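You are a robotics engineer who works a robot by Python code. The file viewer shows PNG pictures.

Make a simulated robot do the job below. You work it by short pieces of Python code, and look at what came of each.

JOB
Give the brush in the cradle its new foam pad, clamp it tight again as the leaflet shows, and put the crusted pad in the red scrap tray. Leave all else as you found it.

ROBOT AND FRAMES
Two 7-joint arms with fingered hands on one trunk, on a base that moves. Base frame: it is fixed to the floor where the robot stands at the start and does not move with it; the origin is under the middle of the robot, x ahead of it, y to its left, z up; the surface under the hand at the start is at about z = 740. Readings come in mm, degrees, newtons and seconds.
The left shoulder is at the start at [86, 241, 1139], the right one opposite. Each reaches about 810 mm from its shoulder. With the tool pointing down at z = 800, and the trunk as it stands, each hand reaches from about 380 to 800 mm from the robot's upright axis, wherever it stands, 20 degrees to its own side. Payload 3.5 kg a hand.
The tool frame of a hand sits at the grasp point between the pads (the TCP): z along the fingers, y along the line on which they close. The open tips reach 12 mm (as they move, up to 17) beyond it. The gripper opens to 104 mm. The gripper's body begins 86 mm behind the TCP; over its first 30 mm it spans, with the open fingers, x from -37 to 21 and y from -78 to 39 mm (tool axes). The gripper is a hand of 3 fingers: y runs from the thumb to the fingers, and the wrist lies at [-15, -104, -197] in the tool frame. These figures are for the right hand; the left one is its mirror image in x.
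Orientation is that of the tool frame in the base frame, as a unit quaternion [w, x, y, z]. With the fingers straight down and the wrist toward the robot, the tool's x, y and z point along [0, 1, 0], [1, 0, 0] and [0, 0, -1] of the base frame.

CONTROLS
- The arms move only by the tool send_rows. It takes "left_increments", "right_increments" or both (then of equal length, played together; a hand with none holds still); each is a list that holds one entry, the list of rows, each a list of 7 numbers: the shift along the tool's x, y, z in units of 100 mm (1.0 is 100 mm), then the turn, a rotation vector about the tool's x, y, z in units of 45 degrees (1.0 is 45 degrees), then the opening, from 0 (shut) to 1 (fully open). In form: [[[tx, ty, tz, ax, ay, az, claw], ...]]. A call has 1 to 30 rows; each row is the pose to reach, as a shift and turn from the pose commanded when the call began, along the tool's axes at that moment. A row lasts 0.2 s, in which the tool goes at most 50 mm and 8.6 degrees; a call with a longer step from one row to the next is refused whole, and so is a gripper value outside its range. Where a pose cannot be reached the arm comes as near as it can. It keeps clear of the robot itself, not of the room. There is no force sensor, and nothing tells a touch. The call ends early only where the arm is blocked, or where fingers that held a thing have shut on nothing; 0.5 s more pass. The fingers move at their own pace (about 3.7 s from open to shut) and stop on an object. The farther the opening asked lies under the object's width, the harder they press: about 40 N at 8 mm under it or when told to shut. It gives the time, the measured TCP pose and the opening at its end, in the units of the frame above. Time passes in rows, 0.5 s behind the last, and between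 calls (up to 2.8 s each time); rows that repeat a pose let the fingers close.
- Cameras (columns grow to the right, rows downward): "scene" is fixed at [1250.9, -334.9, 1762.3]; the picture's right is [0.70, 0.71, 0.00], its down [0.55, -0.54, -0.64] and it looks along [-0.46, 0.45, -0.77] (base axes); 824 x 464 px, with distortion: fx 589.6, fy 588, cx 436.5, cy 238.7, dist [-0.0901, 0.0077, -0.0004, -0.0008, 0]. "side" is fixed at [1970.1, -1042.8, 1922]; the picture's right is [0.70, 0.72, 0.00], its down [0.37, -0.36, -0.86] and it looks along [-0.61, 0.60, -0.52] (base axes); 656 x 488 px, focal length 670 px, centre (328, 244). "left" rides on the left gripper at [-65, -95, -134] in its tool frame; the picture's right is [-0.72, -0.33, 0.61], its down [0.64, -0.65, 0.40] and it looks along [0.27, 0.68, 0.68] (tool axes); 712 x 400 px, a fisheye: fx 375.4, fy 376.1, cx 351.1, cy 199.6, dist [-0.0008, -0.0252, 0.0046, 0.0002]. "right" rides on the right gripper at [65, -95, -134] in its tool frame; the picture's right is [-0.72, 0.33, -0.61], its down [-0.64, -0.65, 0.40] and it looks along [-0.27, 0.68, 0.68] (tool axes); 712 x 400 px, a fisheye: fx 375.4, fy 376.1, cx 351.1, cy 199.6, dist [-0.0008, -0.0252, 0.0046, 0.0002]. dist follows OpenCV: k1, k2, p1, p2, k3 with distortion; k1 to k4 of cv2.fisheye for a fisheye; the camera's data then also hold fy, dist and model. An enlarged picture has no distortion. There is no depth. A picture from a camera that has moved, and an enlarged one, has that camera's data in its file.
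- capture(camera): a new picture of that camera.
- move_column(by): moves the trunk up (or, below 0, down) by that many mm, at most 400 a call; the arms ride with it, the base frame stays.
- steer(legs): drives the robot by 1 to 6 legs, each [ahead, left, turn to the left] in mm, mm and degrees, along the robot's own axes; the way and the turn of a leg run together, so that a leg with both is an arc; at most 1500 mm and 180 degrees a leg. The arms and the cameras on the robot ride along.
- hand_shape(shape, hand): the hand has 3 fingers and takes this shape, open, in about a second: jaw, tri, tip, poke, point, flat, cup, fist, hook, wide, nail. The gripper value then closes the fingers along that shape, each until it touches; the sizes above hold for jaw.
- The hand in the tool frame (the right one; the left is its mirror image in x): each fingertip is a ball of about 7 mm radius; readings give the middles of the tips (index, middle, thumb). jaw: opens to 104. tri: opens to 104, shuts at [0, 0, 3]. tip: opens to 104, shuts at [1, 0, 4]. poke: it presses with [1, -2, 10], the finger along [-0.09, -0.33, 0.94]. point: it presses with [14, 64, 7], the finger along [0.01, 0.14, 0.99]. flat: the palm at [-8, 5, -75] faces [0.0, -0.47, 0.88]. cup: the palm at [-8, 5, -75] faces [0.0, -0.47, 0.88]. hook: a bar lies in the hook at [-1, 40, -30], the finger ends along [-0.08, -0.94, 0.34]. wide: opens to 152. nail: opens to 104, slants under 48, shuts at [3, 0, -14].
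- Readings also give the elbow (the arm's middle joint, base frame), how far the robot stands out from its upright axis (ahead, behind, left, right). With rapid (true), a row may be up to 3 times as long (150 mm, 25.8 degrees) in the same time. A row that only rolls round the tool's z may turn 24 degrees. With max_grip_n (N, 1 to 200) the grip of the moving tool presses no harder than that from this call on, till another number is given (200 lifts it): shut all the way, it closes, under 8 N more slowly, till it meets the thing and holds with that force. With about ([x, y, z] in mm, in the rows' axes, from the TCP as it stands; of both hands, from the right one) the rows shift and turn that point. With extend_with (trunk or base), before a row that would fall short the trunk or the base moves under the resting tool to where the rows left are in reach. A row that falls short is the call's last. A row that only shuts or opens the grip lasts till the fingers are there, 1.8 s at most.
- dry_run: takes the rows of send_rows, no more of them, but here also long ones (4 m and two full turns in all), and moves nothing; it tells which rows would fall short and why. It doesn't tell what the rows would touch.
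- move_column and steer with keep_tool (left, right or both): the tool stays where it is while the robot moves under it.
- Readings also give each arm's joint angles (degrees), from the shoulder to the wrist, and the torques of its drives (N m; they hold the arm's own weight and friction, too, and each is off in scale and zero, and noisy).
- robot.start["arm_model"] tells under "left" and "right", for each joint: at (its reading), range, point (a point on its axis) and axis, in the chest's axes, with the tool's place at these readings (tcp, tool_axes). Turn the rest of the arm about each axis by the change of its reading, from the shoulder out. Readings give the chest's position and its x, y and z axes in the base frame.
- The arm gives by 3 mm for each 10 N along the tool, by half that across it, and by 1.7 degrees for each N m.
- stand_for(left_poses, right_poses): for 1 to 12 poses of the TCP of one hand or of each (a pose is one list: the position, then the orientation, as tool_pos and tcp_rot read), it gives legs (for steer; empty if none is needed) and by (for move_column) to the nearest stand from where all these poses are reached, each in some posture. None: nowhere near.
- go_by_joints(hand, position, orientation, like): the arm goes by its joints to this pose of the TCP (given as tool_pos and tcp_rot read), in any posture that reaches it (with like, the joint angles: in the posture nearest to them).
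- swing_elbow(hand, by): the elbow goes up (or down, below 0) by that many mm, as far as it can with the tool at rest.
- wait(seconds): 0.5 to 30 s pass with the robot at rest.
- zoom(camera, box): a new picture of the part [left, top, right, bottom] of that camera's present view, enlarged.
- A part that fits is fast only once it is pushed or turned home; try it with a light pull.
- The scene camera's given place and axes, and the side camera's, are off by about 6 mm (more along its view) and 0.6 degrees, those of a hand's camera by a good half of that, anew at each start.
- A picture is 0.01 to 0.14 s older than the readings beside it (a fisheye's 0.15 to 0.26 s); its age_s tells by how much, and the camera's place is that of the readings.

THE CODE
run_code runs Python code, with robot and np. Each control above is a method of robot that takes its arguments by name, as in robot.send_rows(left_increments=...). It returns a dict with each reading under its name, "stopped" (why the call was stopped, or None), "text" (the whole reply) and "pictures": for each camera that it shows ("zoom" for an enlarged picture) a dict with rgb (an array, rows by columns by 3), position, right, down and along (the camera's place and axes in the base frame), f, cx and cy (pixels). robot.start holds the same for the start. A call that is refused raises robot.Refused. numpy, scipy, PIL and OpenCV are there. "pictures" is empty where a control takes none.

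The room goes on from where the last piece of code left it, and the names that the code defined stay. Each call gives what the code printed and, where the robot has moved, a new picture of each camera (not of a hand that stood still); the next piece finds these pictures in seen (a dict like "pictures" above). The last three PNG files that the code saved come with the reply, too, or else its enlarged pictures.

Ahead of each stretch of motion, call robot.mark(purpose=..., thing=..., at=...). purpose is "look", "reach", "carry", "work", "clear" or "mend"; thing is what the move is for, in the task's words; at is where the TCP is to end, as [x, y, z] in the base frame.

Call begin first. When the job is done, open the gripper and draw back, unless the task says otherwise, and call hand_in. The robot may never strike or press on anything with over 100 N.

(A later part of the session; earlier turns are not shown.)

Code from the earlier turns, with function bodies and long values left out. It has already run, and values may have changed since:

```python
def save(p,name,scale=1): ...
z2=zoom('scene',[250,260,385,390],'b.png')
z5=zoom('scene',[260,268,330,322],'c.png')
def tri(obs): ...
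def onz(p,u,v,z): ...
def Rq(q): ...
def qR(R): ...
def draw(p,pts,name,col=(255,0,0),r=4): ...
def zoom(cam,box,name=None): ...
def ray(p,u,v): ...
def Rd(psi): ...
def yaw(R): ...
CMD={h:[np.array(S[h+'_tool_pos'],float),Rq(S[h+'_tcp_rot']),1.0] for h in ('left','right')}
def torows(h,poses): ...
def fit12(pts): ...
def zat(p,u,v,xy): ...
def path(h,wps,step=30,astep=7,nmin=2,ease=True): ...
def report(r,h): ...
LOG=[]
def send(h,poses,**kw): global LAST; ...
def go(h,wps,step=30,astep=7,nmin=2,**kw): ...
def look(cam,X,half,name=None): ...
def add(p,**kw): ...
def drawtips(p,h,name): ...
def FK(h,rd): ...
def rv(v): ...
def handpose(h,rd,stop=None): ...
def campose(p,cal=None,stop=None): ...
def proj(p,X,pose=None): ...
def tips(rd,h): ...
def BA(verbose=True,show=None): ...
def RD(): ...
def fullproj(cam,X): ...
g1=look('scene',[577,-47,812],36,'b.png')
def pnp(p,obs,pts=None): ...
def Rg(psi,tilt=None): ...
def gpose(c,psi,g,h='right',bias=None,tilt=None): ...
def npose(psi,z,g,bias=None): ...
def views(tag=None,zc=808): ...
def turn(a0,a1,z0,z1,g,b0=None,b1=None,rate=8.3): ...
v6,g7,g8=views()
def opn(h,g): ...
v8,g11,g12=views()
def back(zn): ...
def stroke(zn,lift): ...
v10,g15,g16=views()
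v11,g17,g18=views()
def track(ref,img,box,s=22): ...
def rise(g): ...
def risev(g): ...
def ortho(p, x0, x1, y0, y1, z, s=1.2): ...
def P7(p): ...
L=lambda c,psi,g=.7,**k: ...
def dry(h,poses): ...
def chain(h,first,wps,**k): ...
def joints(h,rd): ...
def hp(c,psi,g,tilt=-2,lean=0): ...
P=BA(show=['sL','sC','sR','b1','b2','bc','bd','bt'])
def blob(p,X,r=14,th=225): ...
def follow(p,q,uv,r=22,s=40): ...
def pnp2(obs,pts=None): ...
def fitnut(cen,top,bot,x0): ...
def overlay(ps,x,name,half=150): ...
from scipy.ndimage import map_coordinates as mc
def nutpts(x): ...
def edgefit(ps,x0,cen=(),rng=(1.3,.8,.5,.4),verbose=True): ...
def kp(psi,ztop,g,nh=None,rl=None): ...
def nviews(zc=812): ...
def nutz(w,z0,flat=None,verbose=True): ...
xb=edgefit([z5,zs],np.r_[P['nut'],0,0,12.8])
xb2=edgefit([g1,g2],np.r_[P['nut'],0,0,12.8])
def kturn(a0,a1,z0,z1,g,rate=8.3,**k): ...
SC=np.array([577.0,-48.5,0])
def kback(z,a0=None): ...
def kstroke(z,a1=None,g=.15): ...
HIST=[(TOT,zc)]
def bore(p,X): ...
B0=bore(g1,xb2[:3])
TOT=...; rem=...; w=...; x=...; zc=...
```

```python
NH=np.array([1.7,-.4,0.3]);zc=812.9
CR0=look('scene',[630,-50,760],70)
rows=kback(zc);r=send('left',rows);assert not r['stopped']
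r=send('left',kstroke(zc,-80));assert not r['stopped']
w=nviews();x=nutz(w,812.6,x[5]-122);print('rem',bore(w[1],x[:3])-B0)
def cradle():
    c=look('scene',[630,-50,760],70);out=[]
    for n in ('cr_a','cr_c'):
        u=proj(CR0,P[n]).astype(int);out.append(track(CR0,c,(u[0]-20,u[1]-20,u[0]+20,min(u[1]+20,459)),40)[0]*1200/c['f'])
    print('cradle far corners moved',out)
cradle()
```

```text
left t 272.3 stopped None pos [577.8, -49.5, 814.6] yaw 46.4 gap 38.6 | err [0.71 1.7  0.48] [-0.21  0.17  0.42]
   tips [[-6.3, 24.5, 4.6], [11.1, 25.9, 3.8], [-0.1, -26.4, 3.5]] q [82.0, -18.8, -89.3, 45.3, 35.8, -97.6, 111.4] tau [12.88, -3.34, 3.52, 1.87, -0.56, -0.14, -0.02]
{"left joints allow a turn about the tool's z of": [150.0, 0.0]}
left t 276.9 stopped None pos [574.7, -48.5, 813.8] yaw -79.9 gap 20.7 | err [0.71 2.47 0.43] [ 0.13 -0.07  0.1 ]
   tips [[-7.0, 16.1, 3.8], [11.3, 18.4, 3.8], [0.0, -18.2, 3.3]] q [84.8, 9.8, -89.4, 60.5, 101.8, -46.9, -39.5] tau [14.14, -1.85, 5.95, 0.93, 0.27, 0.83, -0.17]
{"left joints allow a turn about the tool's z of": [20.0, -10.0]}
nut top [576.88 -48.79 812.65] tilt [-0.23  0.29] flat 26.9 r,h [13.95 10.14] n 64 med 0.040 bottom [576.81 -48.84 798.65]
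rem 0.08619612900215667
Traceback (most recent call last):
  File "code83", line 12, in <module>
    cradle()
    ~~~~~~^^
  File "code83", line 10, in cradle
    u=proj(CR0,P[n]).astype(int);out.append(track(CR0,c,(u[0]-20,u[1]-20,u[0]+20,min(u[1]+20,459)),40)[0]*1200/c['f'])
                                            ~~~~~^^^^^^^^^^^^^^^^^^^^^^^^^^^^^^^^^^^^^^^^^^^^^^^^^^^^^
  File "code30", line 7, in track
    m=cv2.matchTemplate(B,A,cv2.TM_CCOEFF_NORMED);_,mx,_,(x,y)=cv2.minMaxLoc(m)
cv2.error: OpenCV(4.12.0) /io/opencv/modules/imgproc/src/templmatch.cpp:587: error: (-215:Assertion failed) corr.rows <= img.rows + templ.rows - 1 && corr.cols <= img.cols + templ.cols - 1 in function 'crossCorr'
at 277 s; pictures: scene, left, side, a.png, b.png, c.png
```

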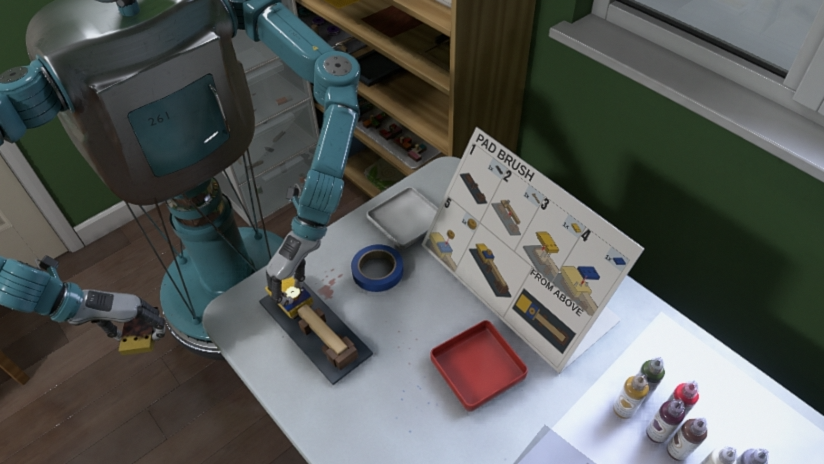

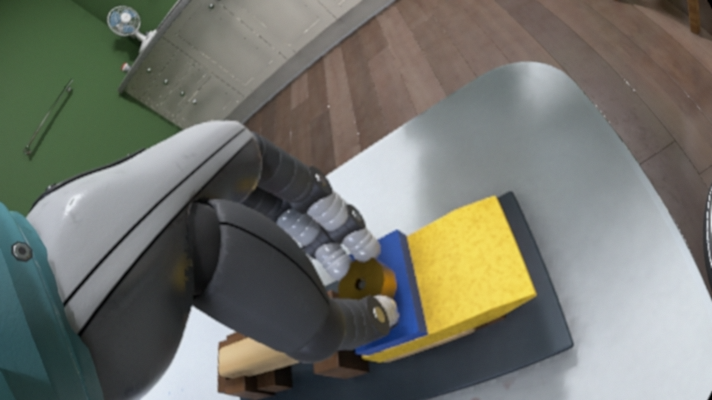

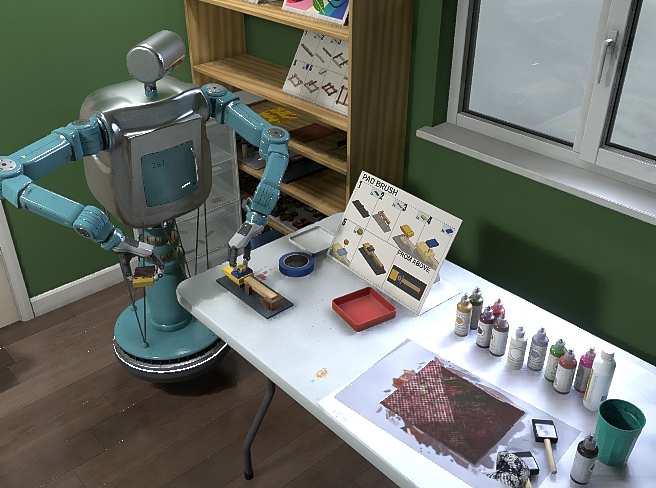

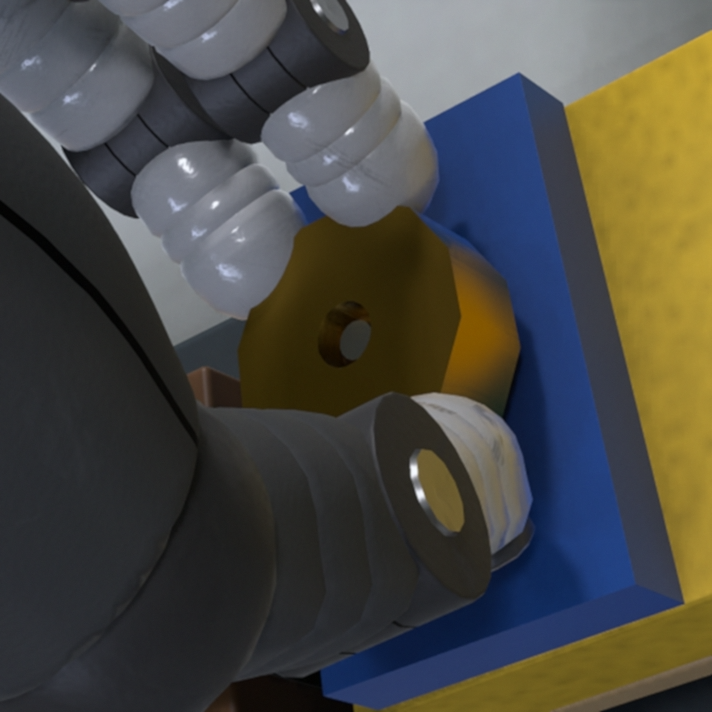

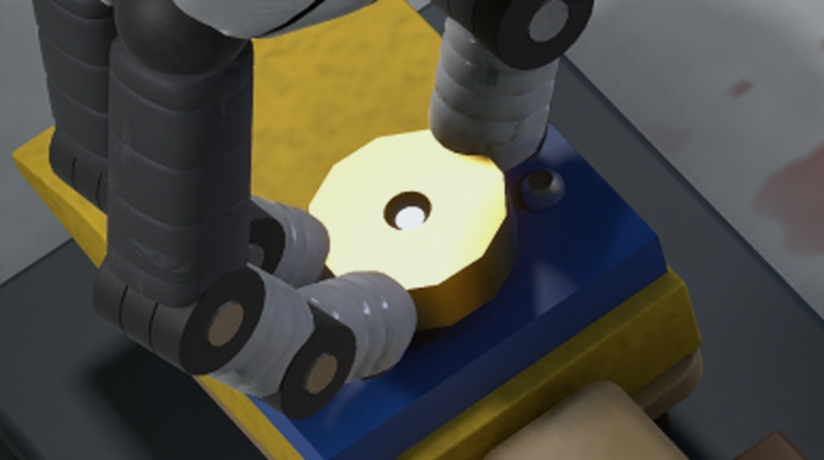

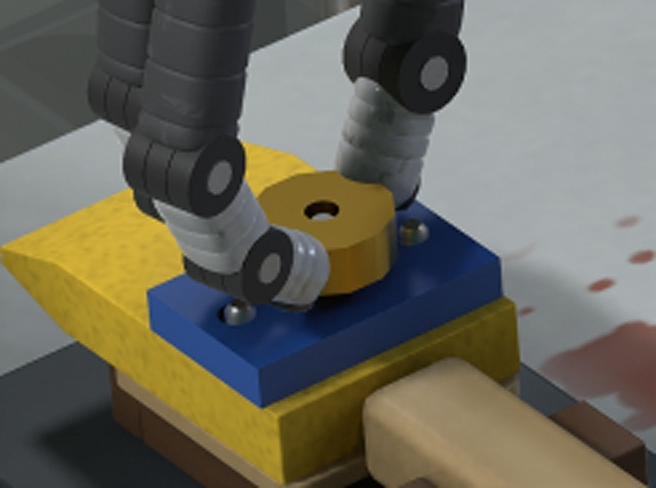

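```python
CR0=z2
def cradle(name=None):
    c=zoom('scene',[250,260,385,390],name);c['rd']=RD();out=[]
    for u in ((608,325),(469,433),(209,145),(495,320)):
        out.append(track(CR0,c,(u[0]-20,u[1]-20,u[0]+20,u[1]+20),30)[0]*1200/c['f'])
    print('cradle corners, handle end moved',np.round(out,1).tolist())
cradle()
NH=np.array([1.7,-.4,-1.2]);zc=812.6
rows=[opn('left',.36)]+kturn(-80,26.9,zc+2.6,zc+1.4,.36)+[kp(26.9,zc,.34)]
r=send('left',rows);assert not r['stopped']
w=nviews();x=nutz(w,812.6,26.9)
r=send('left',[kp(26.9,zc,.13)]+[kp(26.9-a,zc-.2,.13) for a in (3,9,15,20,22)],max_grip_n=35)
def state():
    global w,x
    w=nviews();x=edgefit([w[1],w[2],w[3]],np.r_[SC[:2],812.7,0,0,yaw(CMD['left'][1])],(),rng=(1.5,1,.6,.4))
    xl=edgefit([w[0]],np.r_[SC[:2],812.7,0,0,yaw(CMD['left'][1])],(),rng=(2.5,1.5,1,.6,.4));print('hand yaw mod 30',yaw(CMD['left'][1])%30);cradle()
state()
```

```text
cradle corners, handle end moved [[0.10000000149011612, -0.5], [0.10000000149011612, 0.4000000059604645], [-0.5, 0.5], [0.10000000149011612, 0.20000000298023224]]
left t 281.4 stopped None pos [577.6, -52.0, 811.9] yaw 26.9 gap 35.8 | err [ 0.82 -0.39  0.08] [0.01 0.09 0.01]
   tips [[-5.9, 24.2, 3.9], [11.0, 24.1, 3.9], [-0.1, -25.1, 3.5]] q [81.6, -8.5, -90.5, 63.7, 32.9, -91.9, 101.8] tau [13.56, -2.45, 4.54, 1.89, -0.59, 0.04, -0.05]
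{"left joints allow a turn about the tool's z of": [130.0, -20.0]}
nut top [576.87 -48.67 812.61] tilt [-0.2  -0.29] flat 26.0 r,h [14.07 10.1 ] n 108 med 0.031 bottom [576.94 -48.72 798.61]
left t 283.5 stopped None pos [576.6, -53.6, 812.8] yaw 5.1 gap 16.2 | err [ 0.39 -1.65  1.18] [-0.38 -0.02  0.2 ]
   tips [[-5.6, 10.4, 1.9], [11.4, 18.0, 3.5], [-5.3, -9.8, 1.0]] q [82.3, 0.5, -91.8, 76.2, 32.4, -79.8, 87.9] tau [11.92, 1.4, 4.09, 0.4, -0.04, -1.23, -0.32]
{"left joints allow a turn about the tool's z of": [110.0, -50.0]}
nut top [576.91 -50.53 815.36] tilt [-7.92 -1.94] flat 24.0 r,h [13.51 10.02] n 14 med 0.065 bottom [577.39 -52.46 801.5 ]
nut top [ 471.15   62.29 1024.47] tilt [ 5.04 63.5 ] flat 14.8 r,h [13.55 10.  ] n 0 med 0.000 bottom [ 458.64   63.28 1018.27]
hand yaw mod 30 4.899999999999999
cradle corners, handle end moved [[0.20000000298023224, 0.20000000298023224], [0.10000000149011612, 0.4000000059604645], [-0.4000000059604645, 0.5], [0.8999999761581421, -1.100000023841858]]
at 284 s; pictures: scene, left, side, a.png, b.png, c.png
```

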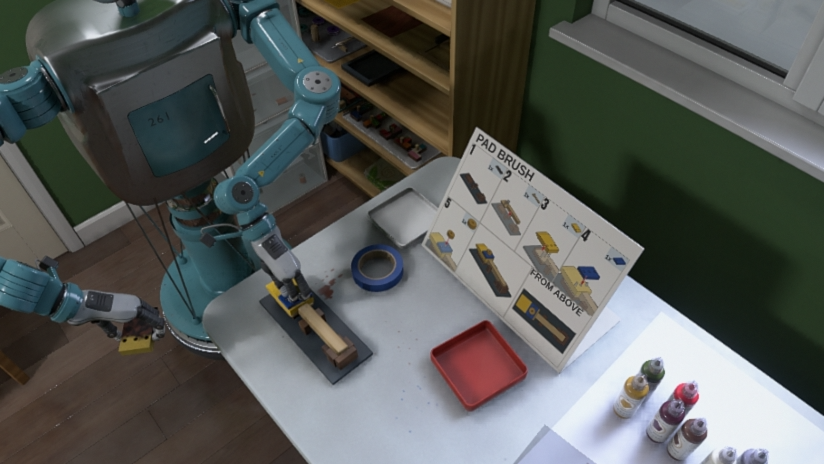

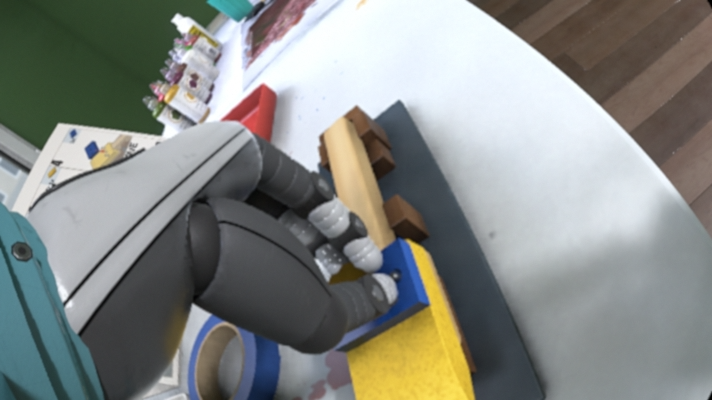

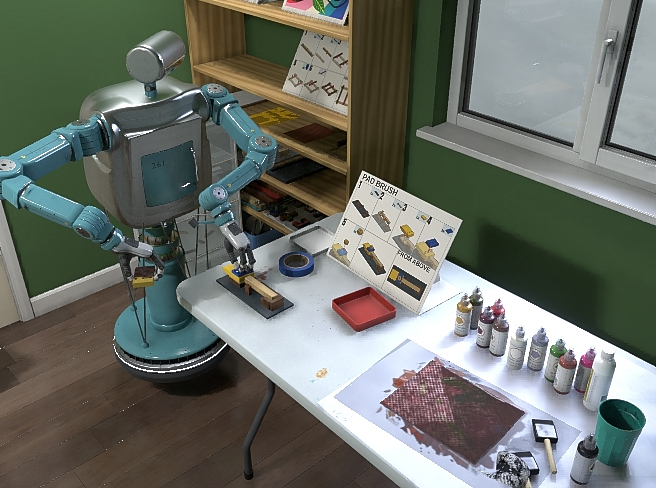

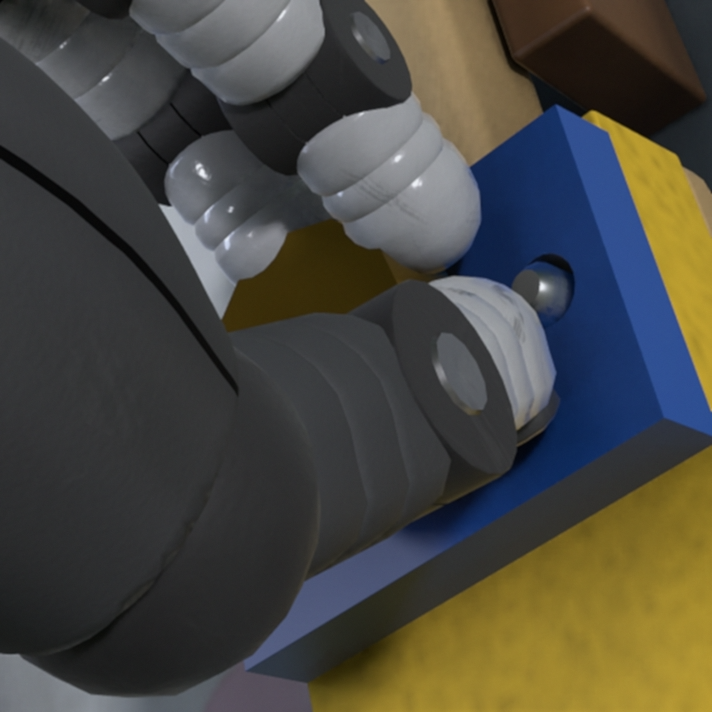

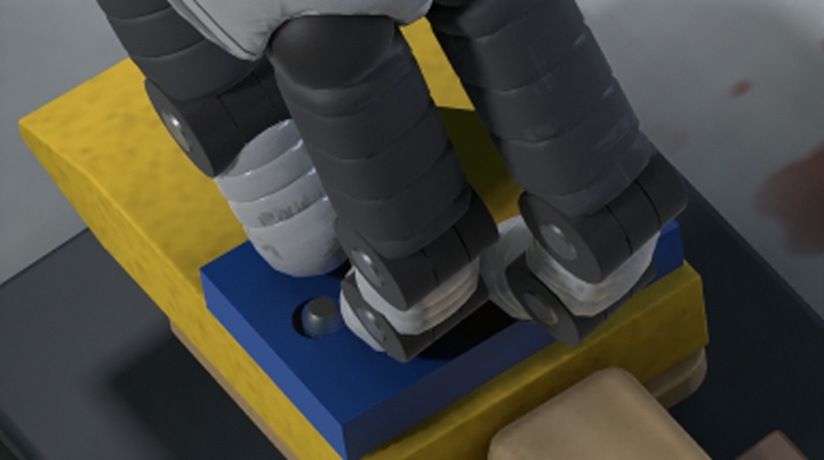

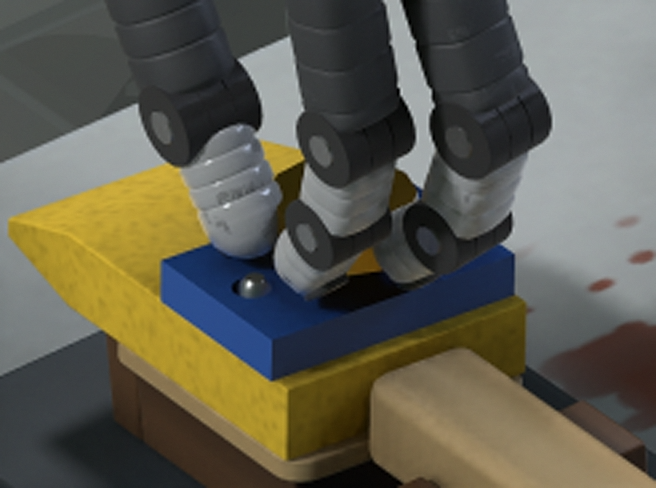

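```python
robot.mark(purpose='mend',thing='thumb nut: the grip slipped, let the brush settle',at=[576,-51,812])
r=send('left',[opn('left',.36),opn('left',.36)])
state();save(w[3],'c.png')
```

```text
left t 285.1 stopped None pos [576.4, -50.8, 810.9] yaw 5.1 gap 40.2 | err [ 0.19  1.15 -0.72] [-0.14  0.24  0.2 ]
   tips [[-6.2, 25.7, 3.9], [11.6, 26.4, 4.2], [0.3, -26.8, 2.8]] q [82.2, 0.9, -91.9, 76.5, 32.4, -80.1, 88.0] tau [13.57, -2.59, 5.51, 1.7, -0.51, 0.11, -0.06]
{"left joints allow a turn about the tool's z of": [110.0, -50.0]}
nut top [577.09 -47.23 812.95] tilt [-0.98  1.08] flat 9.9 r,h [13.74  9.97] n 109 med 0.053 bottom [576.83 -47.47 798.95]
nut top [573.58 -49.61 816.73] tilt [0.08 0.01] flat 9.1 r,h [13.61  9.84] n 48 med 0.015 bottom [573.58 -49.59 802.73]
hand yaw mod 30 4.899999999999999
cradle corners, handle end moved [[0.20000000298023224, 0.20000000298023224], [0.10000000149011612, 0.4000000059604645], [-0.4000000059604645, 0.5], [0.0, -0.0]]
at 285 s; pictures: scene, left, side, a.png, b.png, c.png
```

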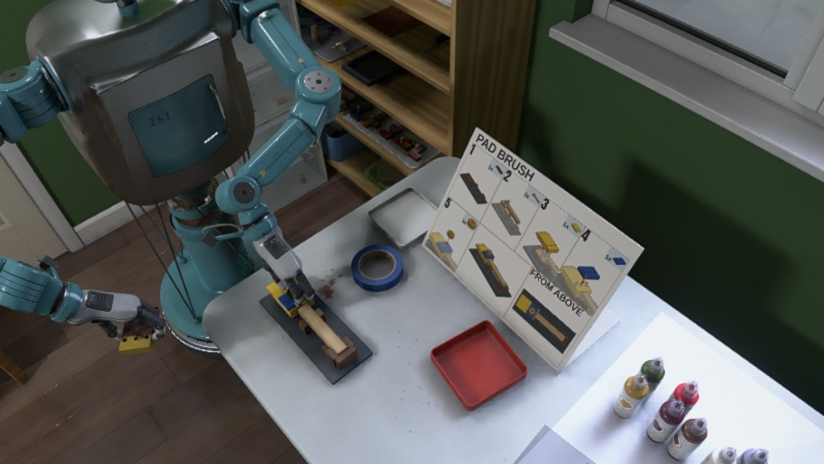

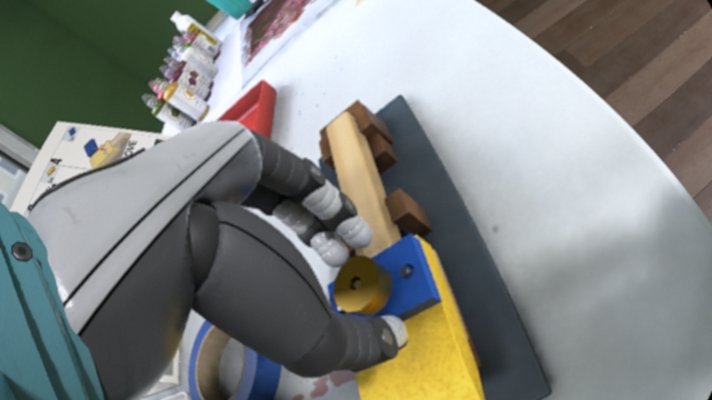

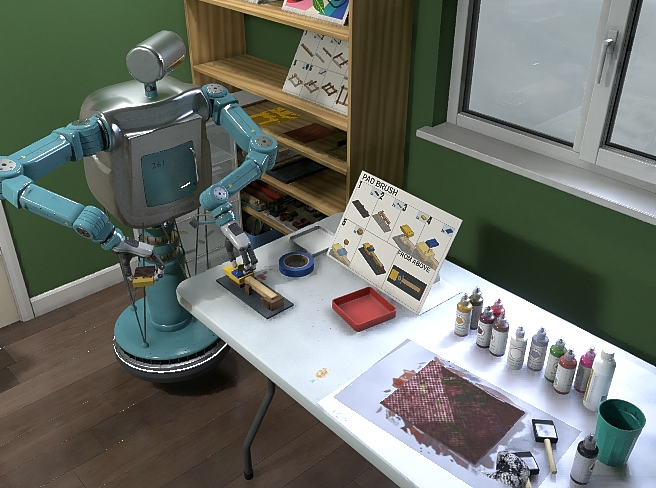

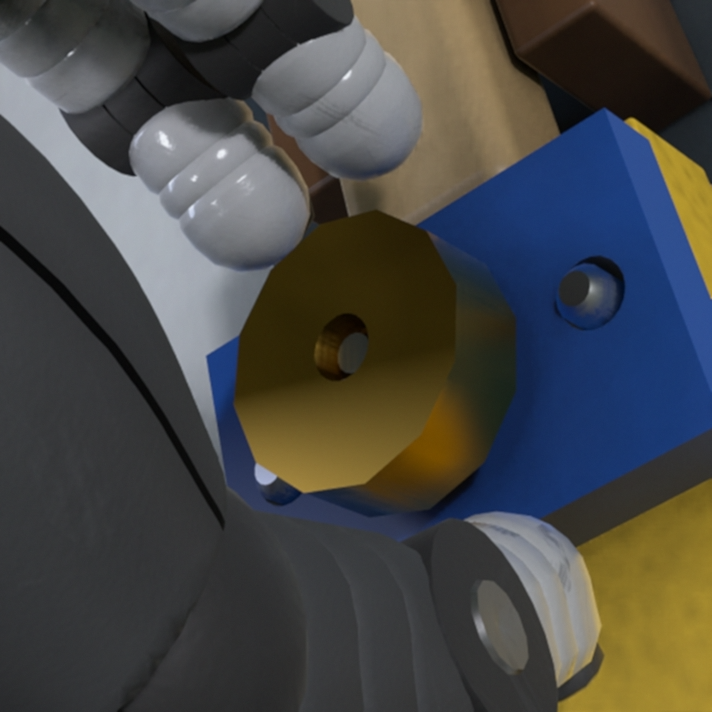

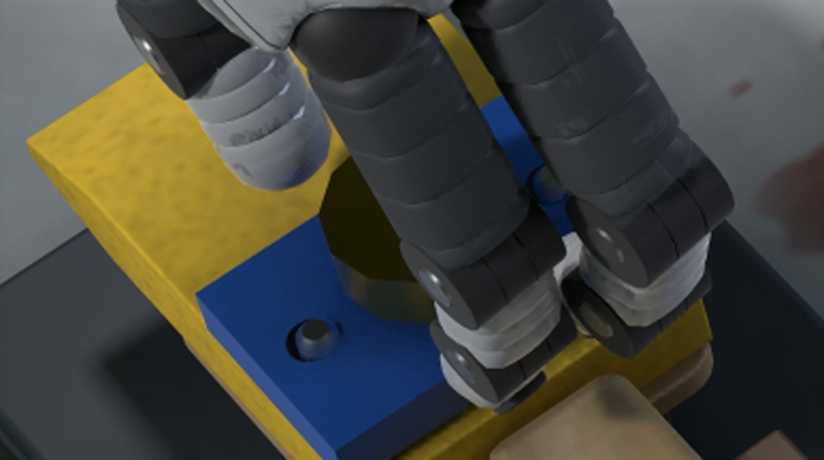

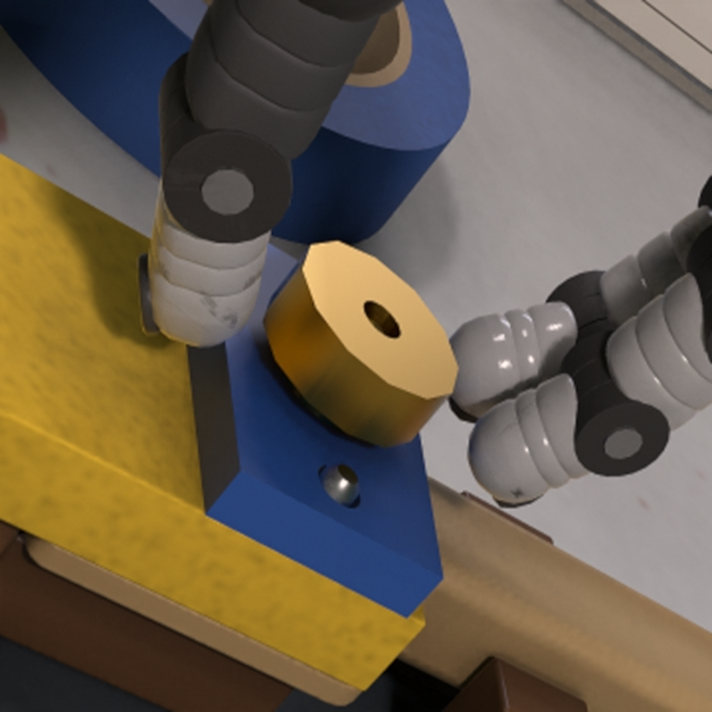

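```python
X,e=tri([(w[0],342,347),(w[3],382,319)]);print(X,e)
Xp,e=tri([(w[1],313,331),(w[3],347,472)]);print('pin',Xp,e)
Xd,e=tri([(w[1],196,294),(w[3],240,472)]);print('corner',Xd,e)
Xn=onz(w[3],382,319,812.75);print('nut',Xn)
t,R=pnp2([(w[0],'p',(573,287)),(w[0],'n',(342,347))],dict(p=Xp,n=Xn))
print('nut in tool',R.T@(Xn-t),' in cmd frame',CMD['left'][1].T@(Xn-CMD['left'][0]))
for o in ([(w[0],362,118),(w[3],518,452)],[(w[0],247,207),(w[3],492,362)],[(w[0],525,590),(w[3],205,297),(w[1],272,135)]):
    X,e=tri(o);print('tip',R.T@(X-t),e)
for l in LOG[-4:]: print(l['t'],l['left_joint torques'])
J=joints('left',LOG[-2]);tcp=np.array(LOG[-2]['left_tool_pos'])
Jm=np.array([np.r_[np.cross(j[3:],(tcp-j[:3])/1000),j[3:]] for j in J])
dt=np.array(LOG[-2]['left_joint torques'])-LOG[-1]['left_joint torques'];sg=np.array([.6,.6,.4,.4,.12,.12,.04])
print('wrench applied',np.linalg.lstsq(Jm/sg[:,None],dt/sg,rcond=None)[0],np.sqrt(np.diag(np.linalg.inv((Jm/sg[:,None]).T@(Jm/sg[:,None])))))
```

```text
[576.04 -48.06 813.92] [0.52 0.52]
pin [576.17 -67.05 801.32] [0.25 0.25]
corner [557.82 -74.57 798.88] [0.04 0.04]
nut [578.01 -45.77 812.75]
stop corr [ 0.19  0.04  1.7   0.03  0.02 -0.04] rms 0.3025547177142713 true [576.59 -50.76 812.6 ] yaw 5.0643819151107206 vs cmd [0.38 1.19 0.98]
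nut in tool [ 4.85  1.86 -0.06]  in cmd frame [ 6.01  2.38 -1.  ]
tip [-5.85 27.06  4.75] [0.64 0.64]
tip [10.39 26.05  2.98] [0.35 0.35]
tip [ -0.63 -27.6    3.78] [0.61 0.11 0.71]
276.9 [14.14, -1.85, 5.95, 0.93, 0.27, 0.83, -0.17]
281.4 [13.56, -2.45, 4.54, 1.89, -0.59, 0.04, -0.05]
283.5 [11.92, 1.4, 4.09, 0.4, -0.04, -1.23, -0.32]
285.1 [13.57, -2.59, 5.51, 1.7, -0.51, 0.11, -0.06]
wrench applied [-2.42  8.97 -1.26 -0.6   0.07 -0.38] [2.13 2.54 1.26 0.49 0.39 0.29]
at 285 s; pictures: none, as the robot has not moved
```

```python
SC=np.array([577.2,-47.0,0]);EL=np.array([.5,1.2,.3]);NH=np.array([-.4,-.3,-1.0]);zc=812.7
robot.mark(purpose='work',thing='screw the thumb nut down tight',at=[577,-47,812])
r=send('left',[kp(7.5,zc,.35),kp(9.5,zc,.32),kp(9.5,zc,.32),kp(9.5,zc,.13)],max_grip_n=22)
def state():
    global w,x
    w=nviews();x=edgefit([w[1],w[2],w[3]],np.r_[SC[:2],812.7,0,0,x[5]],(),rng=(1.5,1,.6,.4))
    xl=edgefit([w[0]],np.r_[SC[:2],812.7,0,0,x[5]],(),rng=(2.5,1.5,1,.6,.4));print('hand yaw mod 30',yaw(CMD['left'][1])%30);cradle();save(w[3],'c.png')
state()
```

```text
left t 287.2 stopped None pos [578.1, -46.6, 811.2] yaw 9.6 gap 19.8 | err [ 1.12  1.15 -0.22] [-0.11  0.22  0.08]
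   tips [[-6.0, 16.0, 4.0], [11.4, 14.1, 3.3], [-0.8, -19.3, 2.8]] q [81.8, -0.2, -91.3, 75.0, 32.0, -82.8, 90.7] tau [14.31, -1.72, 5.93, 1.75, -0.88, 0.12, 0.0]
{"left joints allow a turn about the tool's z of": [120.0, -40.0]}
nut top [577.15 -47.45 813.01] tilt [-1.28  1.33] flat 9.3 r,h [13.67  9.99] n 93 med 0.070 bottom [576.82 -47.77 799.02]
nut top [574.85 -48.68 816.91] tilt [0.99 0.03] flat 10.0 r,h [13.56  9.98] n 18 med 0.017 bottom [574.85 -48.44 802.91]
hand yaw mod 30 9.5
cradle corners, handle end moved [[0.20000000298023224, 0.20000000298023224], [0.10000000149011612, 0.4000000059604645], [-0.5, 0.5], [0.10000000149011612, -0.0]]
at 287 s; pictures: scene, left, side, a.png, b.png, c.png
```

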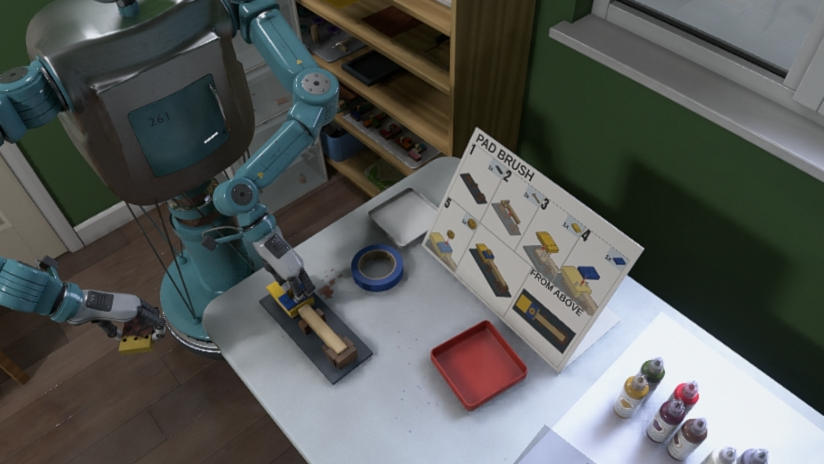

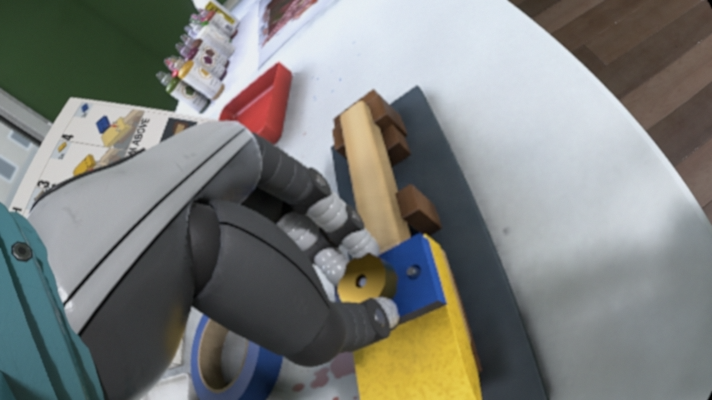

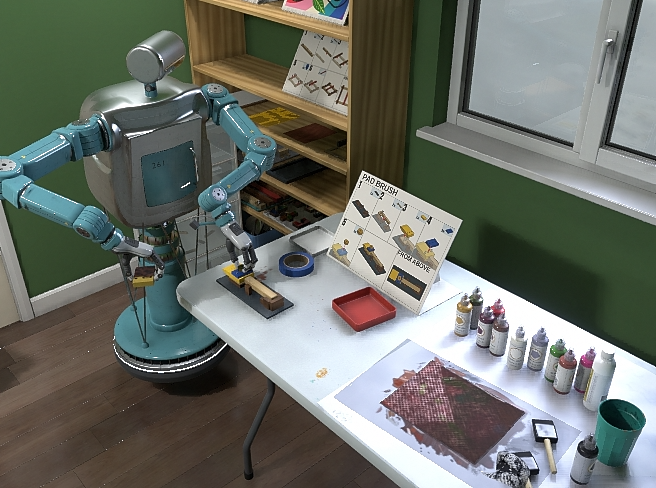

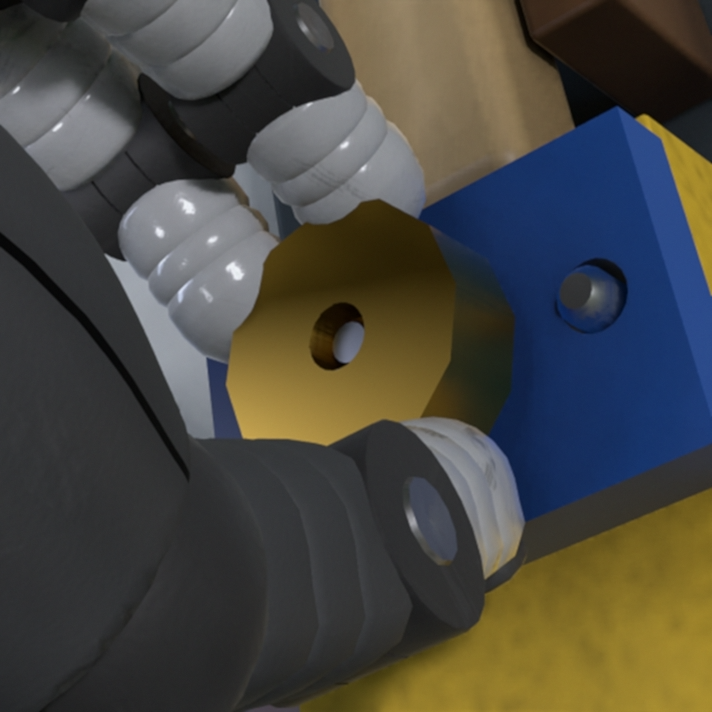

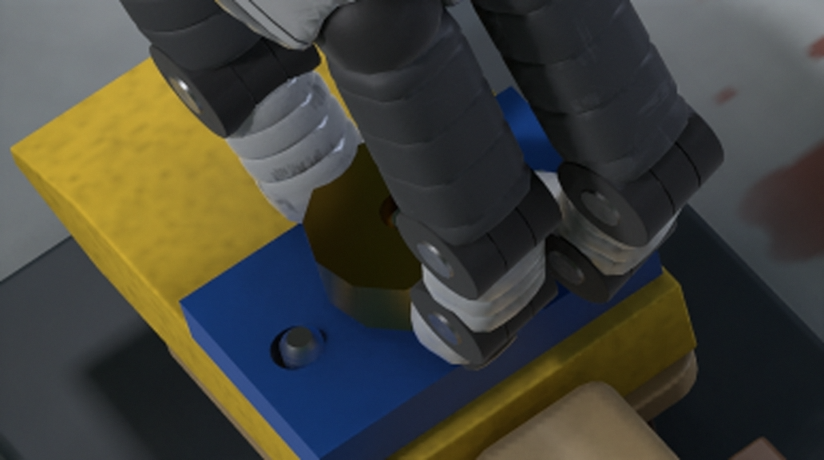

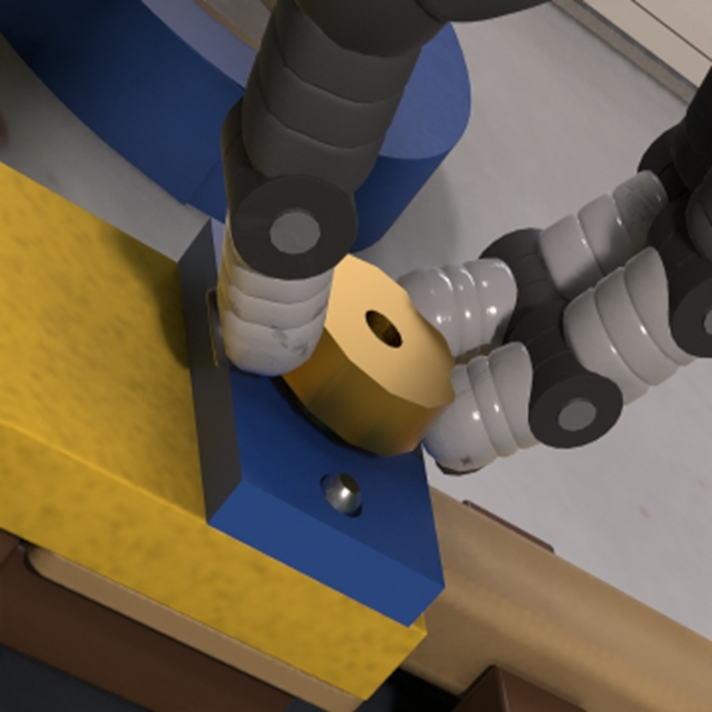

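```python
r=send('left',[kp(9.5-a,zc-.2,.13) for a in (2,6,10,13,14)])
state()
```

```text
left t 288.5 stopped None pos [578.2, -46.1, 811.3] yaw -4.5 gap 19.2 | err [1.12 1.73 0.08] [0.12 0.08 0.04]
   tips [[-6.2, 14.8, 4.5], [11.4, 14.1, 3.3], [-0.8, -19.3, 2.8]] q [83.1, 4.9, -93.1, 80.0, 33.8, -73.1, 81.0] tau [14.54, -1.14, 5.97, 1.69, -0.62, 0.27, -0.06]
{"left joints allow a turn about the tool's z of": [100.0, -60.0]}
nut top [577.39 -47.03 813.47] tilt [ 0.64 -0.12] flat 26.4 r,h [13.98 10.14] n 84 med 0.053 bottom [577.42 -46.87 799.47]
nut top [574.21 -47.71 816.89] tilt [ 0.82 -0.27] flat 26.0 r,h [13.56  9.98] n 23 med 0.015 bottom [574.28 -47.51 802.89]
hand yaw mod 30 25.5
cradle corners, handle end moved [[0.20000000298023224, 0.20000000298023224], [0.10000000149011612, 0.4000000059604645], [-0.5, 0.5], [0.10000000149011612, -0.0]]
at 289 s; pictures: scene, left, side, a.png, b.png, c.png
```

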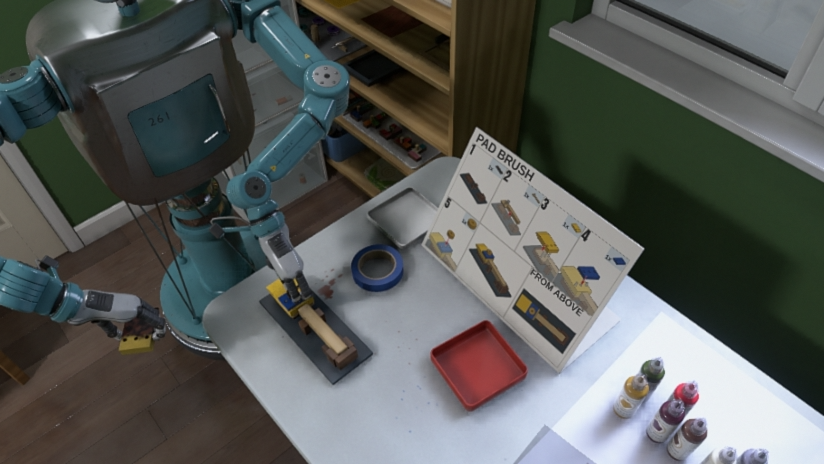

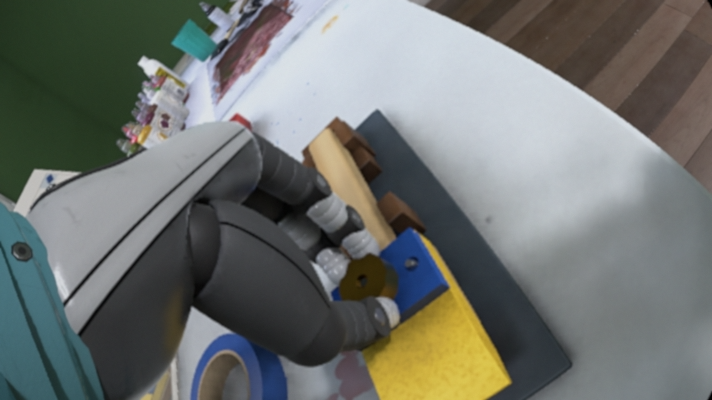

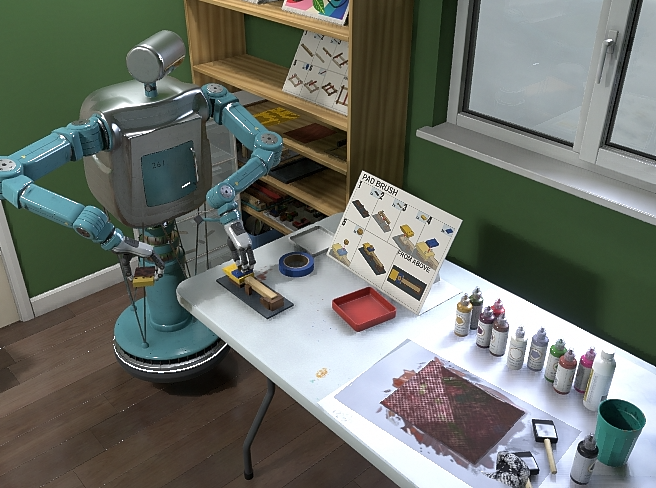

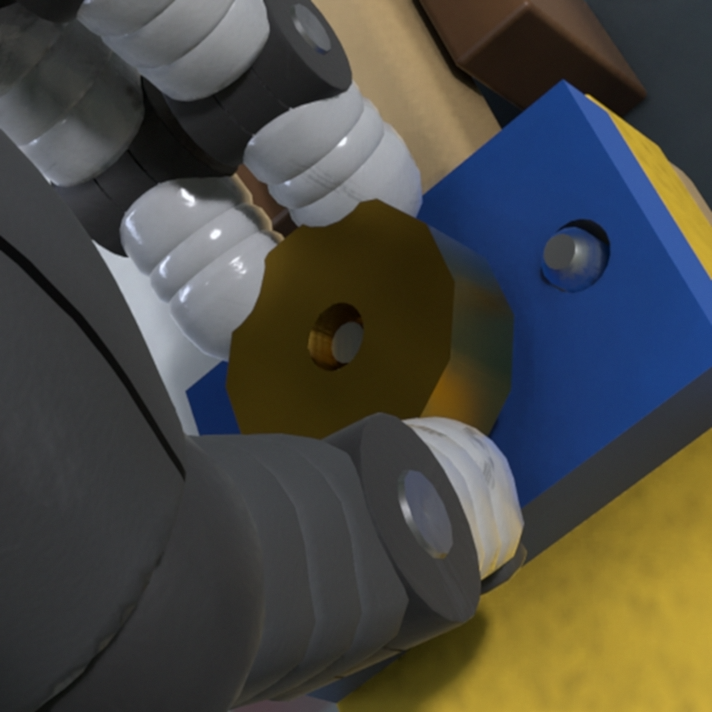

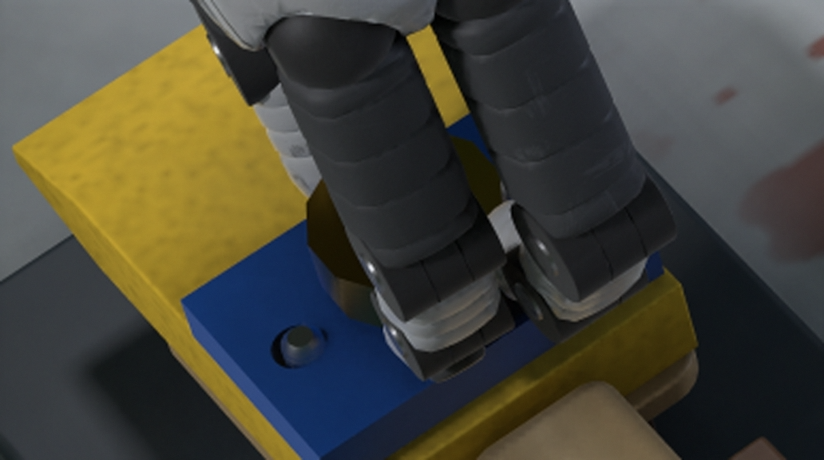

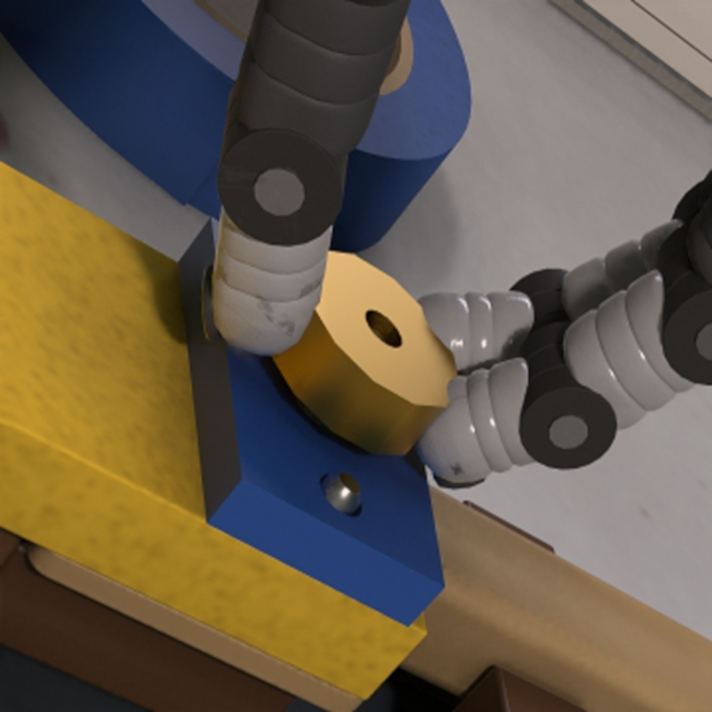

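```python
def lag():
    p=look('left',SC+[0,0,812],70);a=yaw(CMD['left'][1])
    xl=edgefit([p],np.r_[SC[:2],812.7,0,0,a+2],(),rng=(2.5,1.5,1,.6,.4),verbose=False);return (xl[5]-a+8)%30-8
psi=-4.5
for i in range(3):
    r=send('left',[kp(psi-a,zc-.2,.13) for a in (3,8,13,16,17)]);psi-=17
    lg=lag();print('psi',psi,'lag',lg);cradle()
    if r['stopped'] or abs(lg)>3 or abs(r['left_fingertips'][2][0])>2.6: break
x[5]=psi+lg;state()
```

```text
left t 289.8 stopped None pos [576.9, -47.0, 810.8] yaw -21.0 gap 19.1 | err [-0.27  0.96 -0.42] [ 0.13 -0.07  0.47]
   tips [[-6.3, 15.7, 4.9], [11.4, 14.1, 3.3], [-0.9, -18.7, 2.3]] q [84.6, 9.8, -94.6, 82.4, 38.8, -60.1, 65.9] tau [13.97, -0.26, 6.61, 1.3, -0.46, 0.41, -0.11]
{"left joints allow a turn about the tool's z of": [80.0, -80.0]}
psi -21.5 lag 2.0070690967448783
cradle corners, handle end moved [[0.20000000298023224, 0.20000000298023224], [0.10000000149011612, 0.4000000059604645], [-0.4000000059604645, 0.5], [0.10000000149011612, -0.0]]
left t 291.1 stopped None pos [577.1, -47.1, 811.1] yaw -38.5 gap 19.1 | err [-0.12  1.01 -0.12] [-0.16  0.22 -0.02]
   tips [[-6.3, 15.7, 4.9], [11.4, 14.1, 3.3], [-0.9, -18.7, 2.3]] q [85.9, 13.2, -95.3, 80.7, 50.4, -46.9, 43.8] tau [14.13, -0.53, 7.04, 1.29, -0.46, 0.6, -0.1]
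{"left joints allow a turn about the tool's z of": [20.0, -100.0]}
psi -38.5 lag 2.6207147703327394
cradle corners, handle end moved [[0.20000000298023224, 0.20000000298023224], [0.10000000149011612, 0.4000000059604645], [-0.5, 0.5], [0.10000000149011612, -0.0]]
left t 292.3 stopped None pos [576.9, -46.5, 812.3] yaw -55.3 gap 19.1 | err [-0.33  1.76  1.08] [0.08 0.12 0.19]
   tips [[-6.3, 15.7, 4.9], [9.8, 12.5, 3.3], [-0.9, -18.7, 2.3]] q [87.9, 13.4, -97.3, 74.7, 72.5, -37.8, 12.6] tau [15.61, -0.23, 7.14, 1.15, -0.24, 0.84, -0.15]
{"left joints allow a turn about the tool's z of": [50.0, -110.0]}
psi -55.5 lag 3.858025132466011
cradle corners, handle end moved [[0.20000000298023224, -0.0], [0.10000000149011612, 0.4000000059604645], [-0.5, 0.5], [0.10000000149011612, 0.0]]
nut top [577.37 -47.13 813.  ] tilt [0.23 0.22] flat 8.7 r,h [13.82 10.08] n 63 med 0.032 bottom [577.31 -47.07 799.  ]
nut top [572.35 -44.62 818.05] tilt [ 0.26 -0.71] flat 8.6 r,h [13.56  9.99] n 29 med 0.012 bottom [572.52 -44.56 804.05]
hand yaw mod 30 4.5
cradle corners, handle end moved [[0.20000000298023224, 0.0], [0.10000000149011612, 0.4000000059604645], [-0.5, 0.5], [0.10000000149011612, 0.0]]
at 292 s; pictures: scene, left, side, a.png, b.png, c.png
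```

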